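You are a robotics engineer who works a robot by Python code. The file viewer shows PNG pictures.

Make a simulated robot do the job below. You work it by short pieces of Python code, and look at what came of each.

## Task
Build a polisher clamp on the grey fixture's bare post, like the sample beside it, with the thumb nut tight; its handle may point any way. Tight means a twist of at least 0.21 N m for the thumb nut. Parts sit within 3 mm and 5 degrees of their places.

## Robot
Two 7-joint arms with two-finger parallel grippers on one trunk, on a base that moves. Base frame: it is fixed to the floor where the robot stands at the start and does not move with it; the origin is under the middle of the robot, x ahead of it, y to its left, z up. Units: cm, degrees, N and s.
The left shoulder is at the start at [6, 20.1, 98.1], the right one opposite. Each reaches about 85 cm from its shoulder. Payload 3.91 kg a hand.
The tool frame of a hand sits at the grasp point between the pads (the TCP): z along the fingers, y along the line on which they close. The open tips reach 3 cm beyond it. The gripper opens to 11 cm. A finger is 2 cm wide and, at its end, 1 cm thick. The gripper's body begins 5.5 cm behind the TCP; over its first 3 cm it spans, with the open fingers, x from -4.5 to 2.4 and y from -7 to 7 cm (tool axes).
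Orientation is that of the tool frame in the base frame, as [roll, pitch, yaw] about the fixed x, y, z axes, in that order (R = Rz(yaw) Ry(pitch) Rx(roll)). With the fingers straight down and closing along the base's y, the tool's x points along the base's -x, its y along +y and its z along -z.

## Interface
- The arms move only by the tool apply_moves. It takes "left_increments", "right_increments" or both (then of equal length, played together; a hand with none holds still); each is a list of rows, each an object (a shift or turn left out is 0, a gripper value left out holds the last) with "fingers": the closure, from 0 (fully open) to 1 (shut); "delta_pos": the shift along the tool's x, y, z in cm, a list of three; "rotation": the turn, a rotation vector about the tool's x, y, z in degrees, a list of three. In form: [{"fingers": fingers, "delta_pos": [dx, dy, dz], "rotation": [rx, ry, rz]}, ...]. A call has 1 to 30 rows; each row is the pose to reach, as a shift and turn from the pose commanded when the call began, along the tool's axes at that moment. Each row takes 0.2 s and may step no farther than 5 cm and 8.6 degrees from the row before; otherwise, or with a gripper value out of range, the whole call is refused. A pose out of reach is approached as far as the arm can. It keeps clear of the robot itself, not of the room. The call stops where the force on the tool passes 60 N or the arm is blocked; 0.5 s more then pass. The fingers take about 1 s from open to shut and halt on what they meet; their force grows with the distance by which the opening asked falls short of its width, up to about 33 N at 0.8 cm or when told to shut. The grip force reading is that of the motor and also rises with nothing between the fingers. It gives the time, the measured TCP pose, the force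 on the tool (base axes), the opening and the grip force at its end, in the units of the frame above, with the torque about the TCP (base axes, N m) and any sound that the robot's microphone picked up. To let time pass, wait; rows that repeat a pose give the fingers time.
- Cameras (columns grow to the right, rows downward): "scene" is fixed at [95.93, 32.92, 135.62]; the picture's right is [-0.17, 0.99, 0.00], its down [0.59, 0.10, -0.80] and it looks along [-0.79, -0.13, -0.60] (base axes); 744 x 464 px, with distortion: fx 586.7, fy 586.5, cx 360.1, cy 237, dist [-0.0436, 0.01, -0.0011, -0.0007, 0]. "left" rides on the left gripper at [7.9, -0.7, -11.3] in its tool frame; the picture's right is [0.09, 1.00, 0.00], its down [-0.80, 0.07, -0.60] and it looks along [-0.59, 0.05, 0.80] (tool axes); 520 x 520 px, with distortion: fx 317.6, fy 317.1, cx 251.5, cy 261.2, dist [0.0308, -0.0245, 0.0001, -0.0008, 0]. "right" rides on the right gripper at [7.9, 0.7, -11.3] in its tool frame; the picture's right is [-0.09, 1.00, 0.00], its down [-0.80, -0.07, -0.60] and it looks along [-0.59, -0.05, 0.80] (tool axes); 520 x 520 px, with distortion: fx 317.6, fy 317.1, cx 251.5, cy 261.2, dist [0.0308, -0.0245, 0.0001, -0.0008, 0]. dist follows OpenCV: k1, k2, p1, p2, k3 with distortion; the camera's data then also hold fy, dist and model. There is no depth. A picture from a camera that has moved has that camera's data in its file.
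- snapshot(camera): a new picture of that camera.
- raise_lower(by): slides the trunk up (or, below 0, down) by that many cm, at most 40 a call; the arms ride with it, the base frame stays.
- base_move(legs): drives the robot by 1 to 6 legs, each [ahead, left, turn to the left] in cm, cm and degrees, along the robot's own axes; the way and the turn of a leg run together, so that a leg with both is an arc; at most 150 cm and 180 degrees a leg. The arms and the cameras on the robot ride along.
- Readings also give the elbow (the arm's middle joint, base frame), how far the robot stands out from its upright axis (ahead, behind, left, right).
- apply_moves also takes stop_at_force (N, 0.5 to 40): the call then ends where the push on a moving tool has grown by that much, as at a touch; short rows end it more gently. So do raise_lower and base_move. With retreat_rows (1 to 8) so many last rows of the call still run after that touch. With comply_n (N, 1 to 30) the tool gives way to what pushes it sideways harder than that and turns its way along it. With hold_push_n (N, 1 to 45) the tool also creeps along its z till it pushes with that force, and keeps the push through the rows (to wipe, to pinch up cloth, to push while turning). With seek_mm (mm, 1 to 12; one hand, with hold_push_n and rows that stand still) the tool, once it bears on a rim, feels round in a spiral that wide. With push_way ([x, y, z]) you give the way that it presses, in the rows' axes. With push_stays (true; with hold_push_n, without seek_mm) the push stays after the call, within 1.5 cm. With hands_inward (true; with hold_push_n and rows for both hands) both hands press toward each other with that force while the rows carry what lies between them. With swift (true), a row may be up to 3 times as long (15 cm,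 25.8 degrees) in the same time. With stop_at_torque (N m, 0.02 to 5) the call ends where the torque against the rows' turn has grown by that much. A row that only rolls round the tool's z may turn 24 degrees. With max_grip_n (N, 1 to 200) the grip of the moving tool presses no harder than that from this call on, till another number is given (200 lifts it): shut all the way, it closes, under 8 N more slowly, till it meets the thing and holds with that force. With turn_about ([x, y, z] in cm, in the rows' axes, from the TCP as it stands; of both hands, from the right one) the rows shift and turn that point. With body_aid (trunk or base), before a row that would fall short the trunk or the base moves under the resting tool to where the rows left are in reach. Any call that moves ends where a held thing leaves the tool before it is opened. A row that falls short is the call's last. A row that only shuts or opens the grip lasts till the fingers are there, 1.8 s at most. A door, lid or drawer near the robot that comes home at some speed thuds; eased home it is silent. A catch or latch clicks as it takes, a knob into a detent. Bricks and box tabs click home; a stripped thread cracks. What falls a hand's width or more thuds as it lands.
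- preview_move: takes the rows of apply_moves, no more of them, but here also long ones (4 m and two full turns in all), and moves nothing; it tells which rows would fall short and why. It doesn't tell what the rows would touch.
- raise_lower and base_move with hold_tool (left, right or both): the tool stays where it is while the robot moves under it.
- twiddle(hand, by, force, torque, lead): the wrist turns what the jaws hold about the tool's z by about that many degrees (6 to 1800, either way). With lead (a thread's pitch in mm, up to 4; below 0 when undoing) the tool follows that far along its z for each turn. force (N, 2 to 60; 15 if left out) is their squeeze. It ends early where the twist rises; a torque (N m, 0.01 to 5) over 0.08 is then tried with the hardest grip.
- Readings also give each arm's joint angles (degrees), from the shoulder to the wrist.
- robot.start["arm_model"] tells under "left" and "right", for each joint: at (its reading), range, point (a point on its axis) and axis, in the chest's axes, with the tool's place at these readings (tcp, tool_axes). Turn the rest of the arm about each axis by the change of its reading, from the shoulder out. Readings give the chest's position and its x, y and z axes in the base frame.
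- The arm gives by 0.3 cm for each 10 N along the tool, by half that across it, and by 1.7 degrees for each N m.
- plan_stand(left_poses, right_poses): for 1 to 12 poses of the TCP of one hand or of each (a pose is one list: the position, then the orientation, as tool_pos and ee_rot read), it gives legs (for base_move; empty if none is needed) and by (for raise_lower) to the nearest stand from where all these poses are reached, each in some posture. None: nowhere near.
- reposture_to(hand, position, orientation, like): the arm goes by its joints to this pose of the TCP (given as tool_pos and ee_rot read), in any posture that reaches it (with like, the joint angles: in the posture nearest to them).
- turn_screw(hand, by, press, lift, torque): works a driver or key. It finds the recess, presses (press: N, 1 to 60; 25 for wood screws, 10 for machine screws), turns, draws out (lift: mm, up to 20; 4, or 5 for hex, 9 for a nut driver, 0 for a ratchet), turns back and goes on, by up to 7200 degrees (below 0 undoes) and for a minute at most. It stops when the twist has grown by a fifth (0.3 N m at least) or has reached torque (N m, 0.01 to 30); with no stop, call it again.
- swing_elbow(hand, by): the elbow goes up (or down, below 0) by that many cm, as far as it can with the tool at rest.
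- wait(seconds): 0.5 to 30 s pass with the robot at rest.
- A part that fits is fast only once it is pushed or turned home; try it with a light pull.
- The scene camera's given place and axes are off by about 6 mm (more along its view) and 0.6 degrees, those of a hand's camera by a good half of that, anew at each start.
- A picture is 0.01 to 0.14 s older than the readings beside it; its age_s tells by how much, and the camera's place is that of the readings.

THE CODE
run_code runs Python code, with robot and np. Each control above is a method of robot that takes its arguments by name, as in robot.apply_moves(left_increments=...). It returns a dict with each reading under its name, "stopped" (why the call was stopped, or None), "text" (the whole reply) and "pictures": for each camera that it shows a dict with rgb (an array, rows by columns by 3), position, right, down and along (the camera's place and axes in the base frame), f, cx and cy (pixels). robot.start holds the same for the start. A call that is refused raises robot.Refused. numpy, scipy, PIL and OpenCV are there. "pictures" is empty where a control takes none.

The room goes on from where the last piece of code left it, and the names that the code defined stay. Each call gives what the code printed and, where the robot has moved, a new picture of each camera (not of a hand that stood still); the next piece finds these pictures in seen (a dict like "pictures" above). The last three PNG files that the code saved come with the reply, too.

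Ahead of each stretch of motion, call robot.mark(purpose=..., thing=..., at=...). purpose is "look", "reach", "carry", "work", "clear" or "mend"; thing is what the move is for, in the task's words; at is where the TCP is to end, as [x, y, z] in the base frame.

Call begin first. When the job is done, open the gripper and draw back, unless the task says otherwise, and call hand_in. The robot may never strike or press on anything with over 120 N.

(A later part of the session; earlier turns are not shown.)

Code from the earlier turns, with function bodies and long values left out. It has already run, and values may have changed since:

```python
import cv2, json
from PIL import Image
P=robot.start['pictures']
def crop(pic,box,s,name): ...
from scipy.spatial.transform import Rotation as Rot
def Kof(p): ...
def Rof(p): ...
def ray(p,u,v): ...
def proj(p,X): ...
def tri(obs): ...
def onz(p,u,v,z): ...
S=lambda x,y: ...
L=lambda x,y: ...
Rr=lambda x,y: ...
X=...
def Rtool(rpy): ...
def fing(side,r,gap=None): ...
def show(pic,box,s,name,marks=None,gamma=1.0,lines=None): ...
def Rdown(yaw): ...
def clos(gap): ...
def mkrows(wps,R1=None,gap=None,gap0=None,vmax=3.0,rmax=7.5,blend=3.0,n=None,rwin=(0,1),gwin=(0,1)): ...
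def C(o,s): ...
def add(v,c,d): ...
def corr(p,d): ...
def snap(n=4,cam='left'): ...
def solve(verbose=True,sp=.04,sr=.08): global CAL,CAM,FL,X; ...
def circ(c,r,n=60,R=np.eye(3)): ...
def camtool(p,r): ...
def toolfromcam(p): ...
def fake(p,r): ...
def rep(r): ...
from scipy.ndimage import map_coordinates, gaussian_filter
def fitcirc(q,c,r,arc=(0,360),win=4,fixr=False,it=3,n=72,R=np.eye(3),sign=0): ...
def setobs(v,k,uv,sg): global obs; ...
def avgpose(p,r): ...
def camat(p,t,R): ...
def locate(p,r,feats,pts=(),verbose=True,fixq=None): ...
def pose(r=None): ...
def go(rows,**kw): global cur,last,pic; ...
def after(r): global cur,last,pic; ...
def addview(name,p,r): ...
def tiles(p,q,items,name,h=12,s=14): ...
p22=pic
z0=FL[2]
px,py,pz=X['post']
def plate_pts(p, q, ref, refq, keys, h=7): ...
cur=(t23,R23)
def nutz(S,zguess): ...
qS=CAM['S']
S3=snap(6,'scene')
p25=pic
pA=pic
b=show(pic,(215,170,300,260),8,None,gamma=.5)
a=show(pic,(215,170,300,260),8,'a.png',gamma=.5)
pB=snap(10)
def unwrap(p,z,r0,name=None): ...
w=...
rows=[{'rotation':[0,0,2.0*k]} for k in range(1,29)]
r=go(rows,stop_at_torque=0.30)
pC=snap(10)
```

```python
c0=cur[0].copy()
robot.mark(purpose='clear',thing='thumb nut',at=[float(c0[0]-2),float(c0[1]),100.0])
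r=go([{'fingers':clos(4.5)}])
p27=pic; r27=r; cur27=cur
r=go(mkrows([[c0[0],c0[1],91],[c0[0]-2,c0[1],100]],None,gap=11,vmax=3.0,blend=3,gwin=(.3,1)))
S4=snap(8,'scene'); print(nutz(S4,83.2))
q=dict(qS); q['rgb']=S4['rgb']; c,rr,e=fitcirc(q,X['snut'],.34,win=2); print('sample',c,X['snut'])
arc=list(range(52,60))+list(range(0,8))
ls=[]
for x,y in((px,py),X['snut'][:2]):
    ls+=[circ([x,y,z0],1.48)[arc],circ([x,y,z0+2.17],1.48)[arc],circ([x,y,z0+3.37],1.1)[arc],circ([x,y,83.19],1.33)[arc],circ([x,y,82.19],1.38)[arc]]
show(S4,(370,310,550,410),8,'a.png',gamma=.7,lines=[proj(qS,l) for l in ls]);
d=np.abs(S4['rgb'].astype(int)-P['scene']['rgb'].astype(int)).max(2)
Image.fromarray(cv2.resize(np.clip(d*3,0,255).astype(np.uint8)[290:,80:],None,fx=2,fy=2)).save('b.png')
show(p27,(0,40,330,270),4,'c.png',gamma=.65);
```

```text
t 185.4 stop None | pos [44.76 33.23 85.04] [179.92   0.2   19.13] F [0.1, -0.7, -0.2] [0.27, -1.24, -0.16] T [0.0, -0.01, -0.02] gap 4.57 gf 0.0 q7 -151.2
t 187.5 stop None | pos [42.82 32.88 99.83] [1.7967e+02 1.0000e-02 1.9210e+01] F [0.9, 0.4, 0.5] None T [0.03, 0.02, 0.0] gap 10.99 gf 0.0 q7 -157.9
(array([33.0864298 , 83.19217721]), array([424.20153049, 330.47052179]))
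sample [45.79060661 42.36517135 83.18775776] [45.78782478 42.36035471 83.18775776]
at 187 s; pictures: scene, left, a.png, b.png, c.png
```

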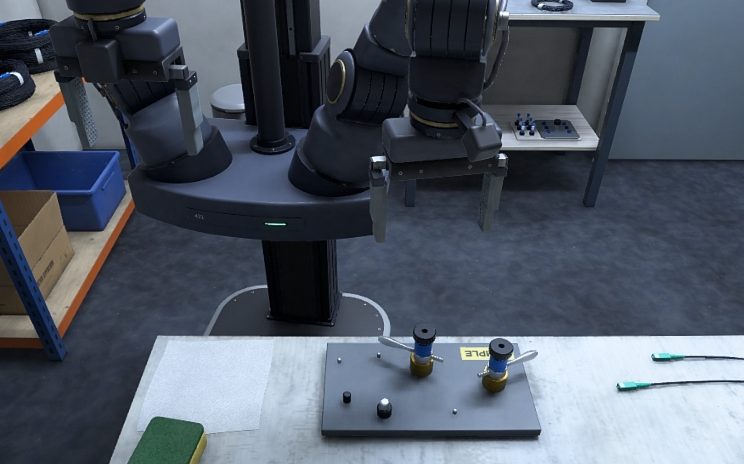

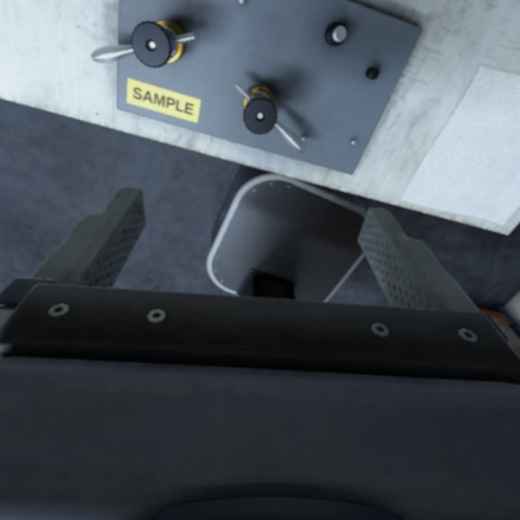

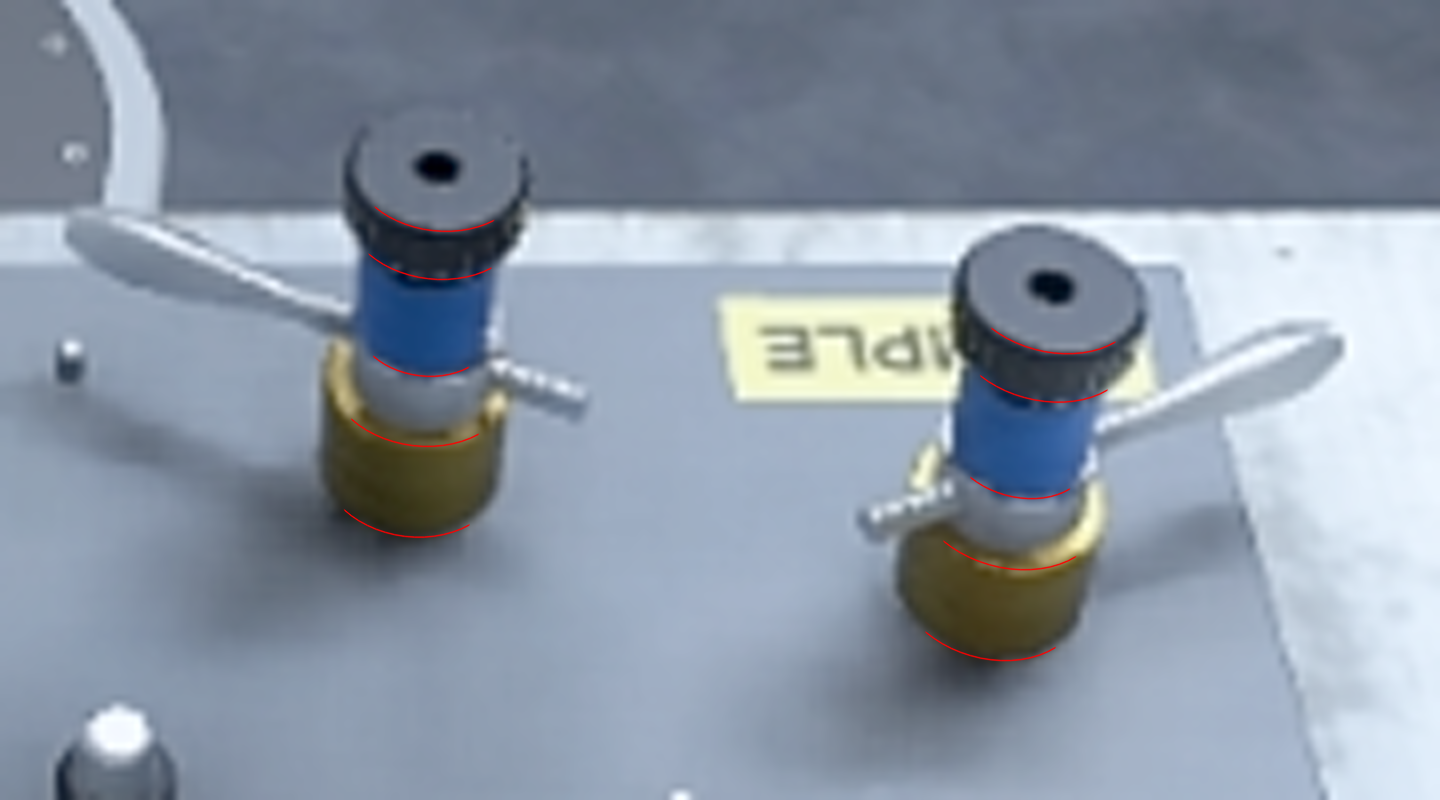

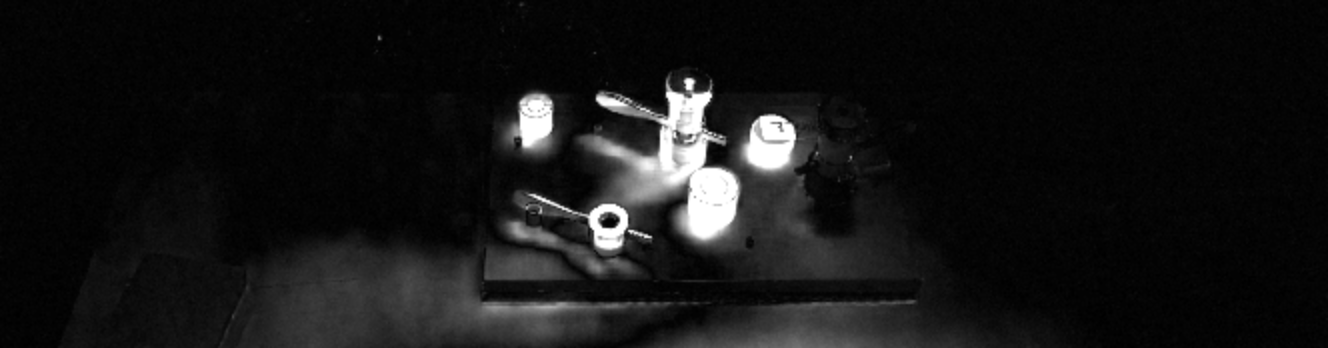

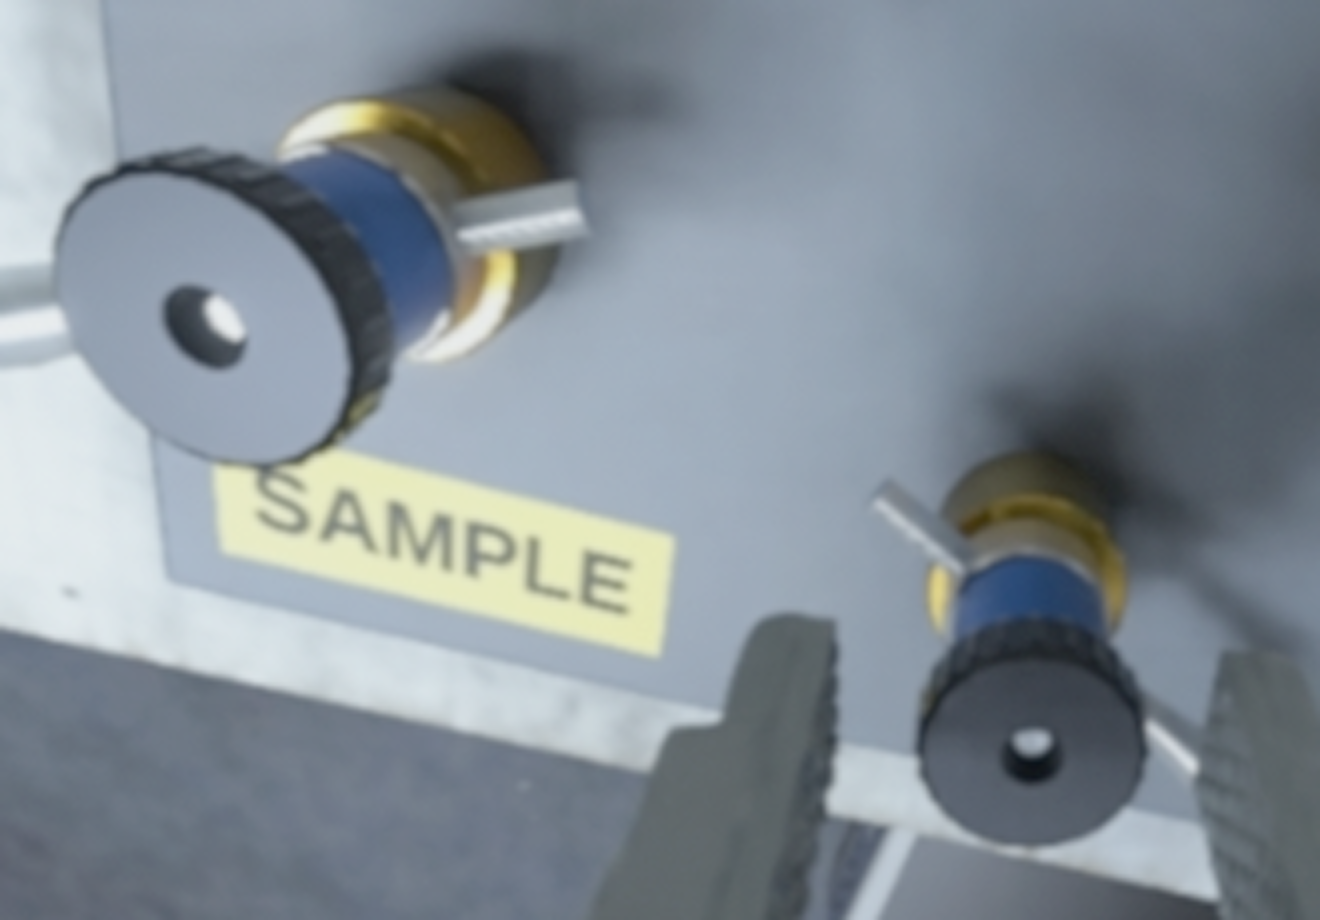

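```python
import matplotlib; matplotlib.use('Agg'); import matplotlib.pyplot as plt
def edgeprof(p,z,c,th,rad,dz,win=2.5):
    q=camat(p,np.zeros(3),np.eye(3)); im=p['rgb'].astype(float)
    e=np.stack([np.cos(th),np.sin(th),0*th],1); u=proj(q,c+rad*e+[0,0,dz]); v=proj(q,c+(rad+.01)*e+[0,0,dz])-u
    sc=np.linalg.norm(v,axis=1); N=v/sc[:,None]; s=np.arange(-win,win+.01,.05)
    pts=u[:,None]+s[None,:,None]*N[:,None]
    g=map_coordinates(im[...,2],[pts[...,1],pts[...,0]],order=3)
    lo=g[:,:10].mean(1,keepdims=True); hi=g[:,-10:].mean(1,keepdims=True)
    return (1-np.clip((g-lo)/(hi-lo),-.2,1.2)).mean(1)*2*win-win
fig,ax=plt.subplots(5,2,figsize=(14,11))
for i,(nm,p,z,yw) in enumerate((('p25',p25,2.15,12.9),('pA',pA,1.85,93.34),('pB',pB,1.88,66.62),('pC',pC,1.86,19.07),('p27',p27,1.86,19.13))):
    q=camat(p,np.zeros(3),np.eye(3))
    c,rr,e=fitcirc(q,[0.0,0,z],1.34,win=5,arc=(115,245),fixr=True)
    out=[]
    for j,(a0,a1,dz) in enumerate(((-38,38,1.0),(125,235,.06))):
        th=np.radians(np.arange(a0,a1,.5)); d=edgeprof(p,z,c,th,1.36,dz,win=3)
        x=th-th.mean(); d=d-np.polyval(np.polyfit(x,d,4),x); ax[i,j].plot(np.degrees(th),d); ax[i,j].set_title(nm); ax[i,j].grid()
        amp={N:np.mean(d*np.exp(1j*N*th)*np.hanning(len(th))) for N in range(16,30)}
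        Nb=max(amp,key=lambda N:abs(amp[N])); out.append((Nb,round(abs(amp[Nb]),3),[round(np.degrees(np.angle(amp[N]))/N,1) for N in(20,22,24)]))
    print(nm,np.round(c,3),out)
plt.tight_layout(); plt.savefig('a.png',dpi=80)
a=show(S3,(408,318,440,350),20,None,gamma=.5); b=show(S4,(408,318,440,350),20,None,gamma=.5)
Image.fromarray(np.hstack([a,b])).save('b.png')
```

```text
Traceback (most recent call last):
  File "code53", line 2, in <module>
    import matplotlib; matplotlib.use('Agg'); import matplotlib.pyplot as plt
    ^^^^^^^^^^^^^^^^^
ModuleNotFoundError: No module named 'matplotlib'
at 187 s; pictures: none, as the robot has not moved
```

```python
def edgeprof(p,z,c,th,rad,dz,win=2.5):
    q=camat(p,np.zeros(3),np.eye(3)); im=p['rgb'].astype(float)
    e=np.stack([np.cos(th),np.sin(th),0*th],1); u=proj(q,c+rad*e+[0,0,dz]); v=proj(q,c+(rad+.01)*e+[0,0,dz])-u
    sc=np.linalg.norm(v,axis=1); N=v/sc[:,None]; s=np.arange(-win,win+.01,.05)
    pts=u[:,None]+s[None,:,None]*N[:,None]
    g=map_coordinates(im[...,2],[pts[...,1],pts[...,0]],order=3)
    lo=g[:,:10].mean(1,keepdims=True); hi=g[:,-10:].mean(1,keepdims=True)
    return (1-np.clip((g-lo)/(hi-lo),-.2,1.2)).mean(1)*2*win-win
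cv=np.full((1000,1400,3),255,np.uint8)
for i,(nm,p,z,yw) in enumerate((('p25',p25,2.15,12.9),('pA',pA,1.85,93.34),('pB',pB,1.88,66.62),('pC',pC,1.86,19.07),('p27',p27,1.86,19.13))):
    q=camat(p,np.zeros(3),np.eye(3))
    c,rr,e=fitcirc(q,[0.0,0,z],1.34,win=5,arc=(115,245),fixr=True)
    out=[]
    for j,(a0,a1,dz) in enumerate(((-38,38,1.0),(125,235,.06))):
        th=np.radians(np.arange(a0,a1,.5)); d=edgeprof(p,z,c,th,1.36,dz,win=3)
        x=th-th.mean(); d=d-np.polyval(np.polyfit(x,d,4),x)
        pts=np.stack([350+700*j+np.degrees(x)*6,100+200*i-d*200],1)
        for a in range(-50,51,10): cv2.line(cv,(350+700*j+6*a,200*i+10),(350+700*j+6*a,200*i+190),(200,200,200) if a else (255,0,0),1)
        cv2.polylines(cv,[pts.astype(np.int32)],False,(0,0,0),2); cv2.putText(cv,nm,(10+700*j,30+200*i),0,.8,(0,0,255),2)
        amp={N:np.mean(d*np.exp(1j*N*th)*np.hanning(len(th))) for N in range(16,30)}
        Nb=max(amp,key=lambda N:abs(amp[N])); out.append((Nb,round(float(abs(amp[Nb])),3),[round(float(np.degrees(np.angle(amp[N]))/N),1) for N in(20,22,24)]))
    print(nm,np.round(c,3),out)
Image.fromarray(cv).save('a.png')
a=show(S3,(408,318,440,350),20,None,gamma=.5); b=show(S4,(408,318,440,350),20,None,gamma=.5)
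Image.fromarray(np.hstack([a,b])).save('b.png')
```

```text
p25 [0.007 0.038 2.15 ] [(23, 0.052, [6.2, 5.6, 5.0]), (16, 0.059, [-3.1, -2.5, -1.8])]
pA [ 0.034 -0.012  1.85 ] [(23, 0.039, [-6.6, -5.6, -5.0]), (16, 0.026, [-6.7, -6.7, 3.7])]
pB [-0.169 -0.027  1.88 ] [(22, 0.041, [7.8, 7.1, 6.4]), (16, 0.013, [7.5, -6.6, -5.1])]
pC [-0.074 -0.004  1.86 ] [(23, 0.058, [4.8, 4.6, 4.4]), (16, 0.047, [6.3, 2.5, -1.0])]
p27 [-0.073  0.104  1.86 ] [(23, 0.052, [4.8, 4.6, 4.3]), (16, 0.04, [-7.7, -6.0, -5.5])]
at 187 s; pictures: a.png, b.png
```

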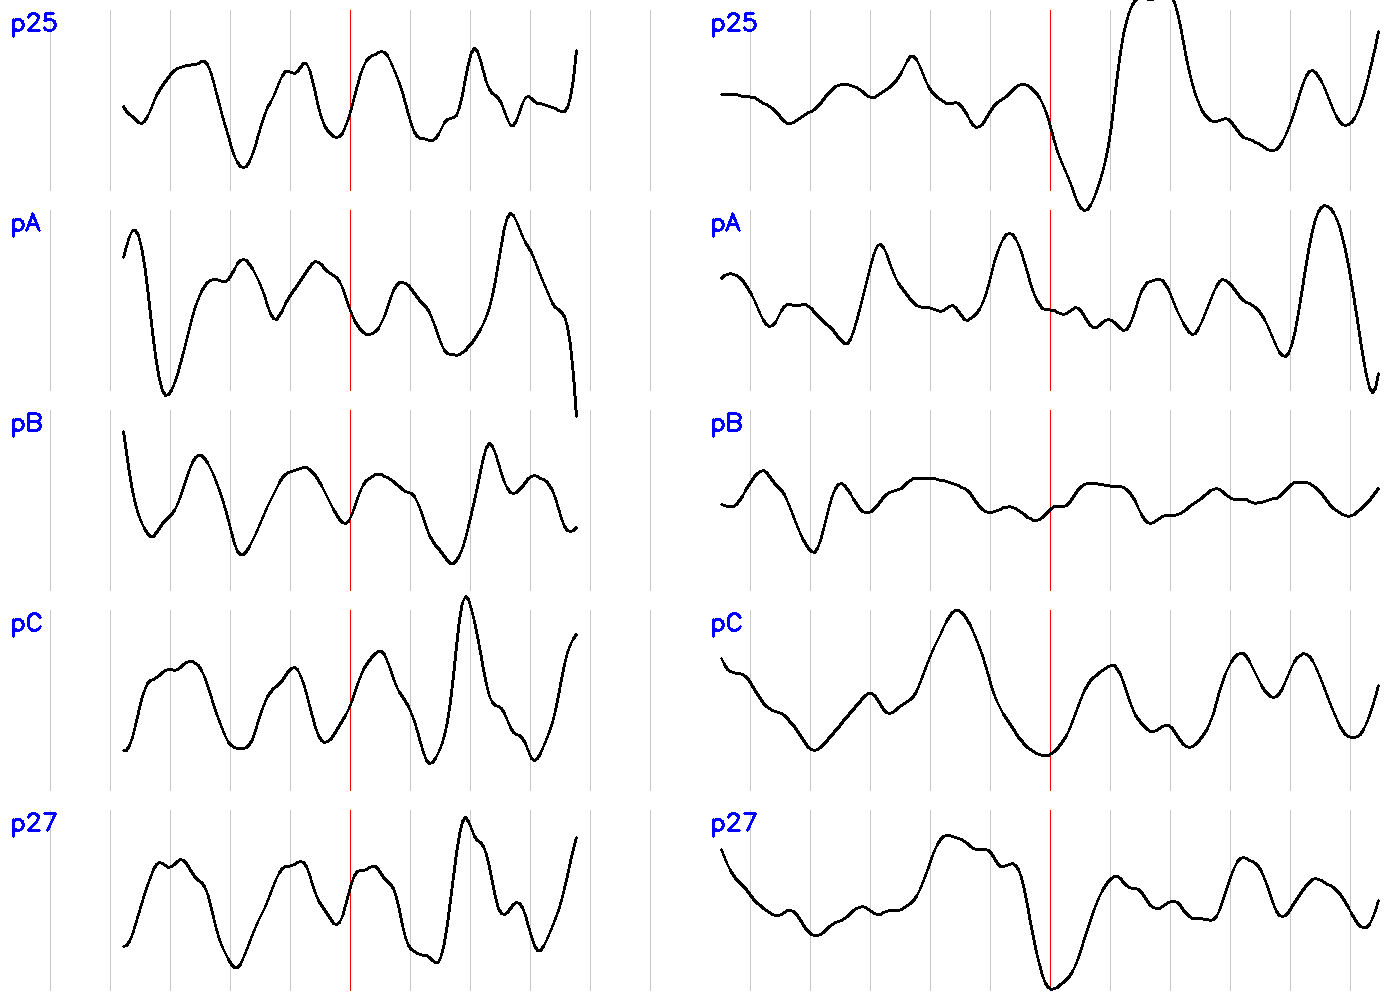

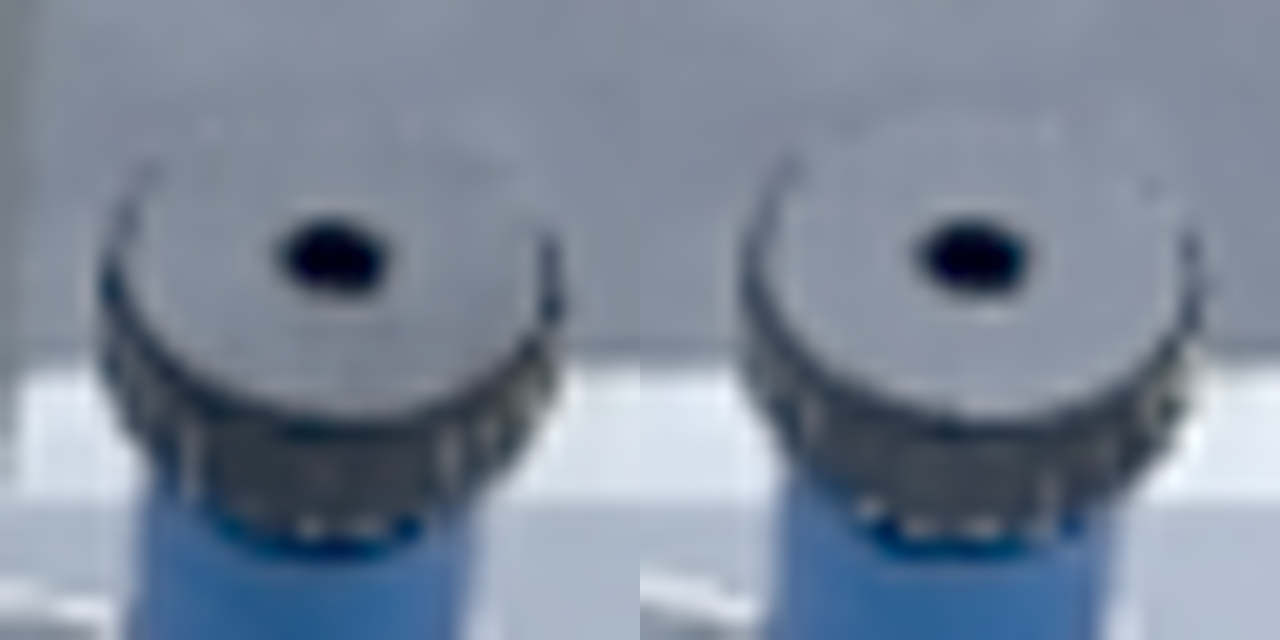

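```python
robot.mark(purpose='mend',thing='thumb nut',at=[float(px),float(py),84.95])
Rt=Rdown(199.2+65)
r=go(mkrows([[px,py,91],[px,py,87.3]],Rt,gap=3.9,vmax=3.0,rmax=8,blend=3,gwin=(0,.7)))
t28,R28=cur; q28=camat(pic,t28,R28)
c,rr,e=fitcirc(q28,[px,py,83.19],1.34,win=6,fixr=True); c2,r2,e2=fitcirc(q28,c,.35,win=2.5)
print(np.round(c,2),np.round(c2,2),r2,R28.T@(c2-t28))
show(pic,(200,135,320,260),8,'a.png',gamma=.6,lines=[proj(q28,circ(c,rr)),proj(q28,circ(c2,r2))]);
```

```text
t 190.7 stop None | pos [44.88 33.26 87.4 ] [-179.74   -0.43   84.03] F [-0.7, -0.5, -0.4] None T [-0.02, 0.01, -0.01] gap 3.94 gf 0.1 q7 -90.7
[44.73 33.1  83.19] [44.76 33.06 83.19] 0.354663518447934 [-0.24376028 -0.07772008  4.20778824]
at 191 s; pictures: scene, left, a.png
```

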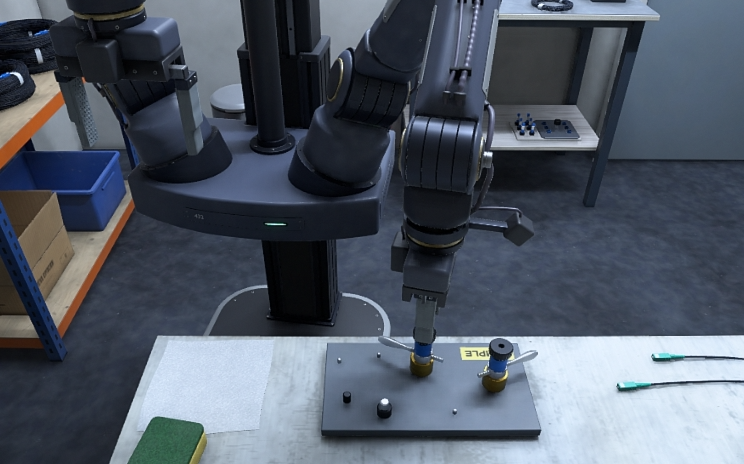

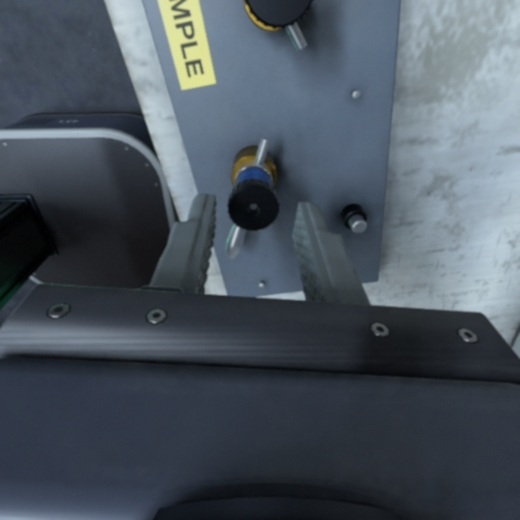

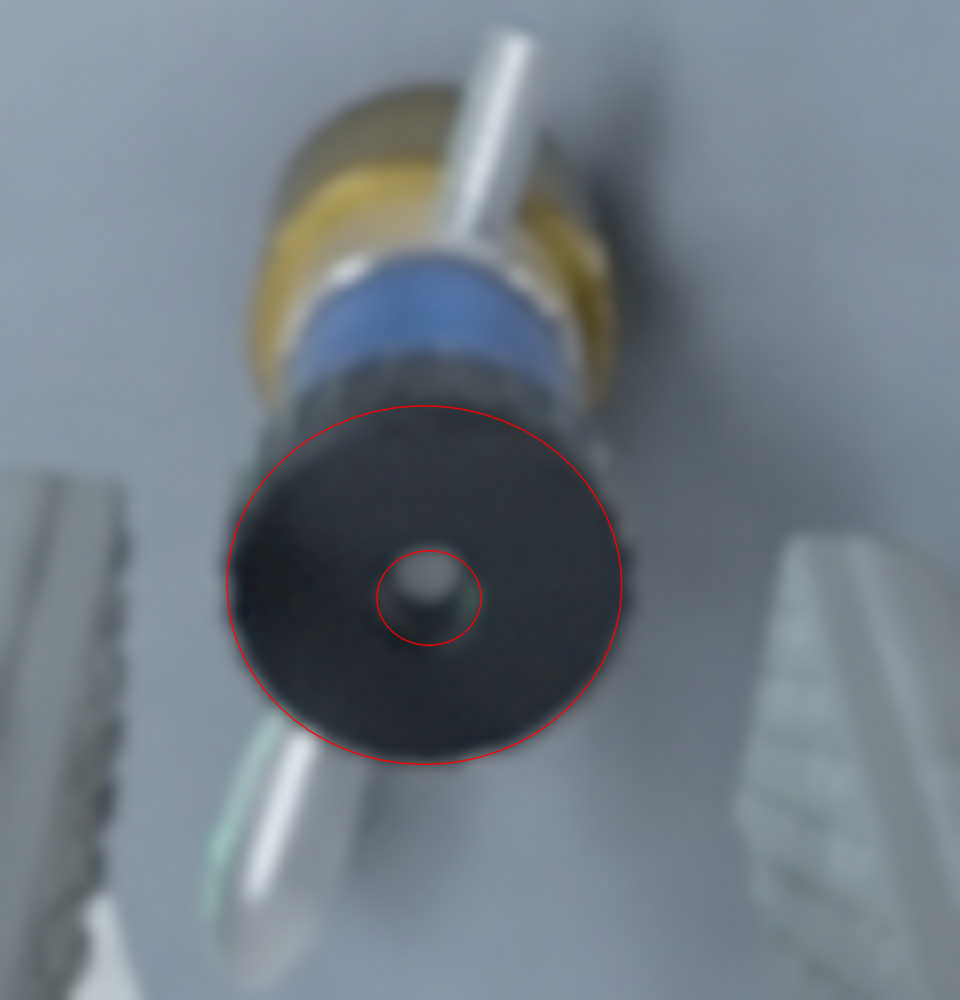

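```python
cc=(c+c2)/2
xy=t28[:2]+.75*(cc[:2]-t28[:2])
rows=mkrows([[*xy,t28[2]-.8],[*xy,84.85]],Rt,vmax=.9,blend=.4)
lastrow=rows[-1]
rows+=[dict(lastrow),dict(lastrow,fingers=1.0)]+[dict(lastrow,fingers=1.0)]*4
r=go(rows,max_grip_n=200)
def phase(p,z):
    q=camat(p,np.zeros(3),np.eye(3))
    c,rr,e=fitcirc(q,[0.0,0,z],1.34,win=5,arc=(115,245),fixr=True)
    th=np.radians(np.arange(-38,38,.5)); d=edgeprof(p,z,c,th,1.36,1.0,win=3)
    x=th-th.mean(); d=d-np.polyval(np.polyfit(x,d,4),x); a=np.mean(d*np.exp(24j*th)*np.hanning(len(th)))
    return np.round(c,3),round(float(abs(a)),3),round(float(np.degrees(np.angle(a))/24%15),1)
def yawnow(): return Rot.from_matrix(cur[1]).as_euler('xyz',degrees=True)[2]
pD=snap(10); ph=phase(pD,cur[0][2]-83.19); print(ph,'world phase',(ph[2]-yawnow())%15)
for nm,a,y in(('p25',5.0,12.9),('pA',10.0,93.34),('pB',6.4,66.62),('pC',4.4,19.07)): print(nm,round((a-y)%15,1))
```

```text
t 193.6 stop None | pos [44.69 33.06 84.81] [1.7963e+02 1.7000e-01 8.4140e+01] F [4.1, -2.4, 0.2] [2.03, -0.66, 0.02] T [-0.01, 0.14, -0.03] gap 2.65 gf 33.1 q7 -89.7
(array([ 0.168, -0.033,  1.616]), 0.031, 10.0) world phase 0.8558166414286603
p25 7.1
pA 6.7
pB 14.8
pC 0.3
at 194 s; pictures: scene, left
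```

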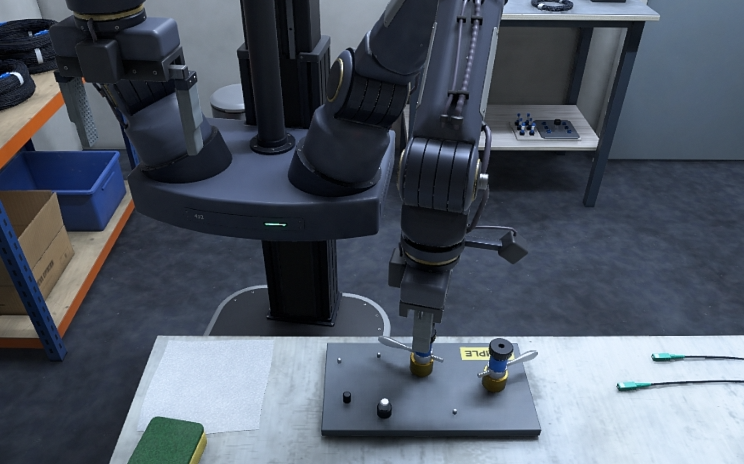

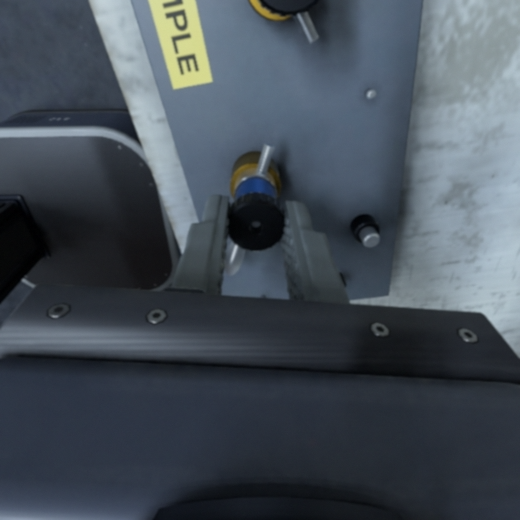

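```python
robot.mark(purpose='work',thing='thumb nut',at=[float(px),float(py),84.85])
rows=[{'rotation':[0,0,float(a)]} for a in (3,7,11,15,19,22.5)]
r=go(rows,stop_at_torque=0.33,turn_about=[0.14,0,0])
pE=snap(10); ph=phase(pE,cur[0][2]-83.19); print(ph,'world phase',(ph[2]-yawnow())%15)
```

```text
t 194.6 stop stopped in row 3 (left hand): the torque grew by the amount asked; the commanded pose is now the measured one | pos [44.72 33.01 84.79] [179.5   0.3  80.4] F [0.6, 0.5, -0.5] None T [0.06, 0.05, -0.16] gap 2.65 gf 32.9 q7 -93.4
   > stopped in row 3 (left hand): the torque grew by the amount asked; the commanded pose is now the measured one
(array([ 0.121, -0.03 ,  1.604]), 0.021, 7.0) world phase 1.6001763805001872
at 195 s; pictures: scene, left
```

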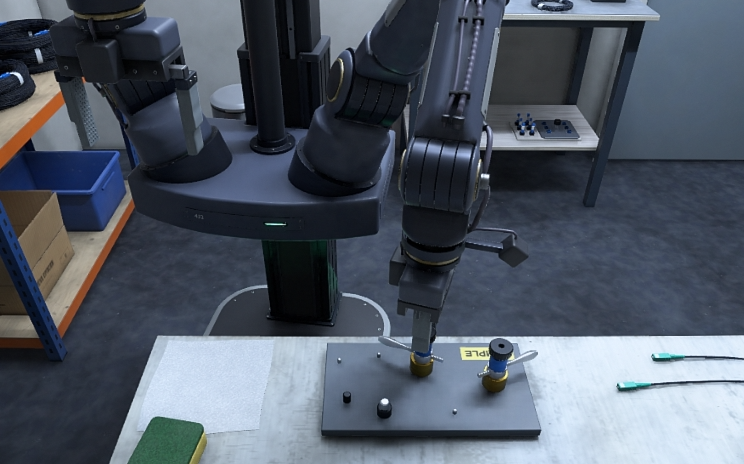

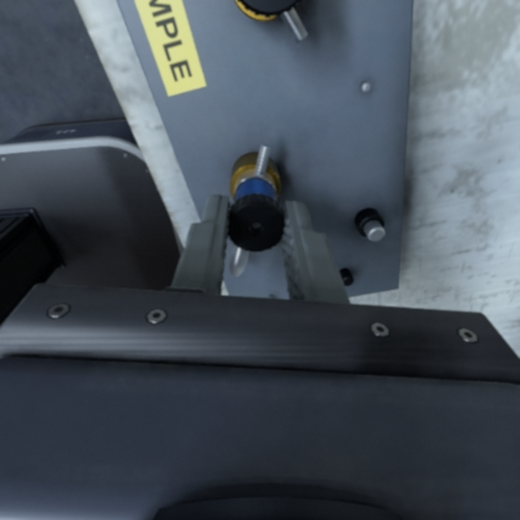

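```python
rows=[{'rotation':[0,0,float(a)]} for a in (3,7,9)]
r=go(rows,turn_about=[0.1,0,0])
pF=snap(10); ph=phase(pF,cur[0][2]-83.19); print(ph,'world phase',(ph[2]-yawnow())%15)
c0=cur[0].copy()
robot.mark(purpose='clear',thing='thumb nut',at=[float(c0[0]-2),float(c0[1]),100.0])
r=go([{'fingers':clos(4.5)}])
pG=snap(10); ph=phase(pG,cur[0][2]-83.19); print(ph,'world phase',(ph[2]-yawnow())%15)
r=go(mkrows([[c0[0],c0[1],91],[c0[0]-2,c0[1],100]],None,gap=11,vmax=3.0,blend=3,gwin=(.3,1)))
S5=snap(8,'scene'); print(nutz(S5,83.2))
show(S5,(370,310,550,410),8,'a.png',gamma=.7,lines=[proj(qS,l) for l in ls]);
```

```text
t 195.7 stop None | pos [44.73 33.06 84.69] [1.7956e+02 7.0000e-02 7.1950e+01] F [2.9, -0.2, 0.2] None T [0.04, 0.05, 0.33] gap 2.65 gf 32.9 q7 -101.0
(array([ 0.124, -0.037,  1.496]), 0.03, 0.5) world phase 3.550973107629801
t 196.6 stop None | pos [44.69 33.02 84.71] [179.63   0.21  71.59] F [-0.4, -0.4, -0.4] [0.48, 0.75, -0.07] T [-0.01, 0.01, 0.02] gap 4.47 gf 0.1 q7 -101.5
(array([ 0.165, -0.052,  1.522]), 0.028, 0.1) world phase 3.5119706249372626
t 198.7 stop None | pos [ 42.65  33.15 100.09] [179.49   0.28  71.52] F [0.4, 0.6, 0.3] None T [-0.03, -0.01, -0.03] gap 11.01 gf 0.1 q7 -107.8
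(array([33.0875046 , 83.19358417]), array([424.21100143, 330.46340836]))
at 199 s; pictures: scene, left, a.png
```

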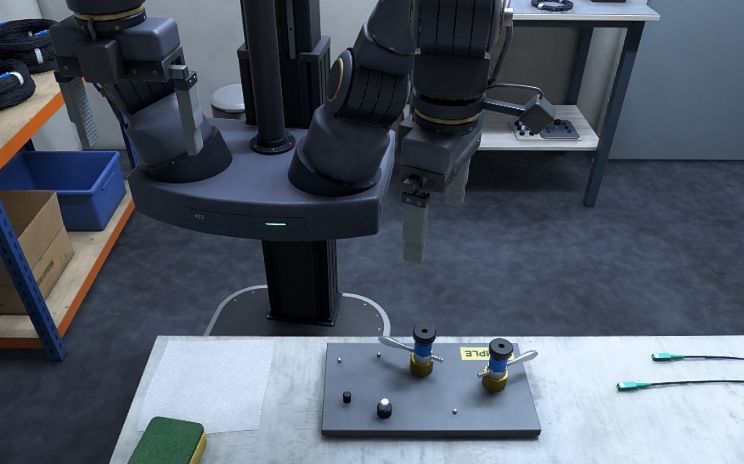

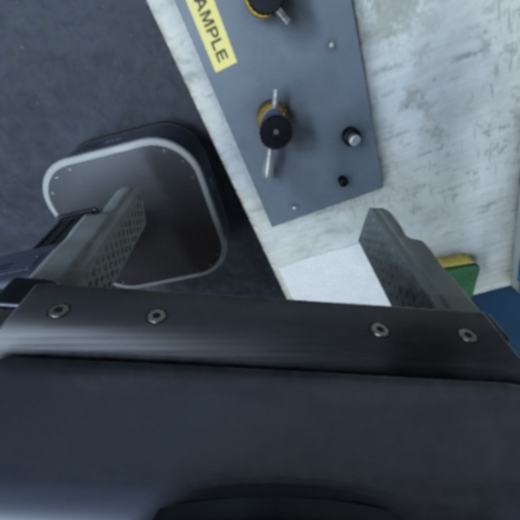

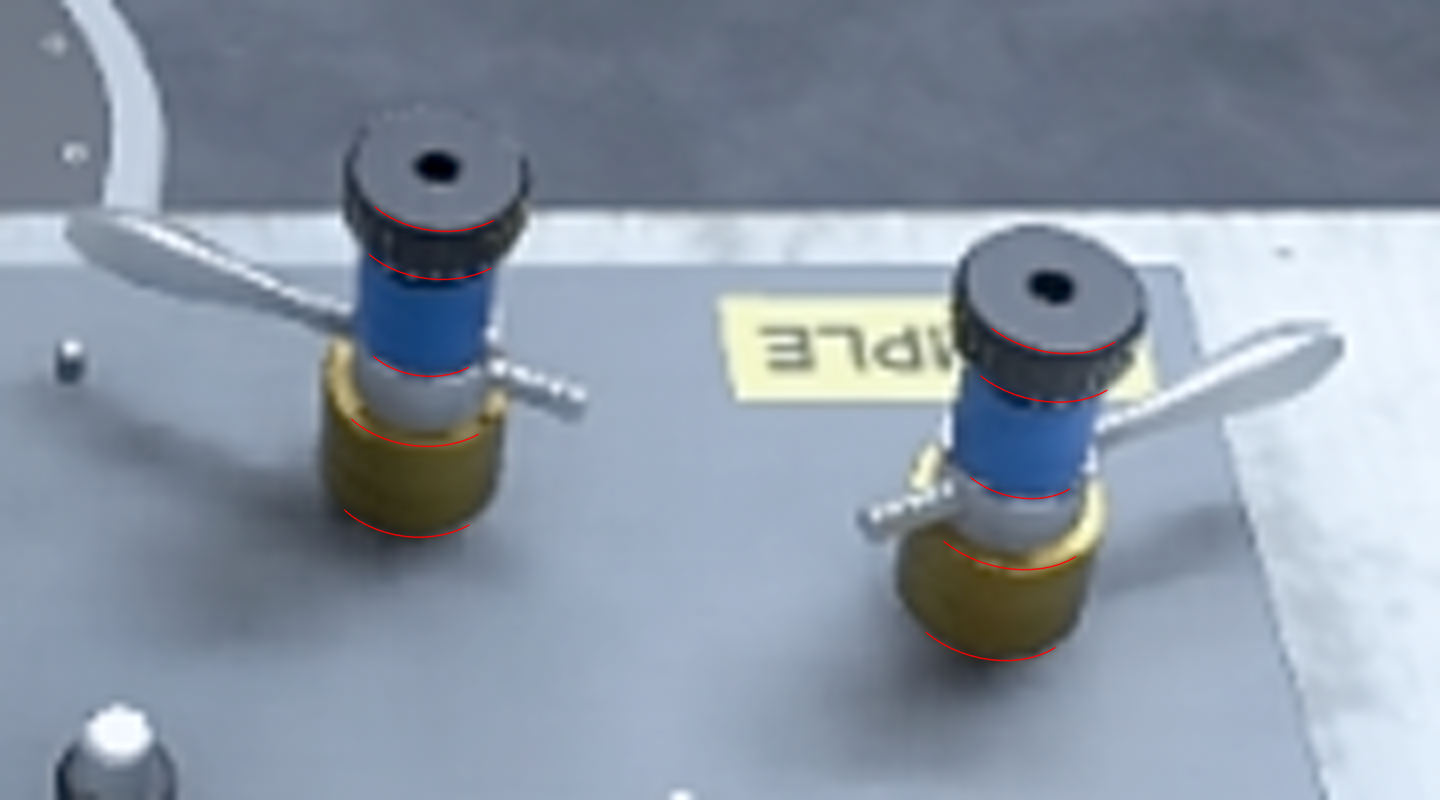

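Request:
hand_in()

```text
Handed in.
```

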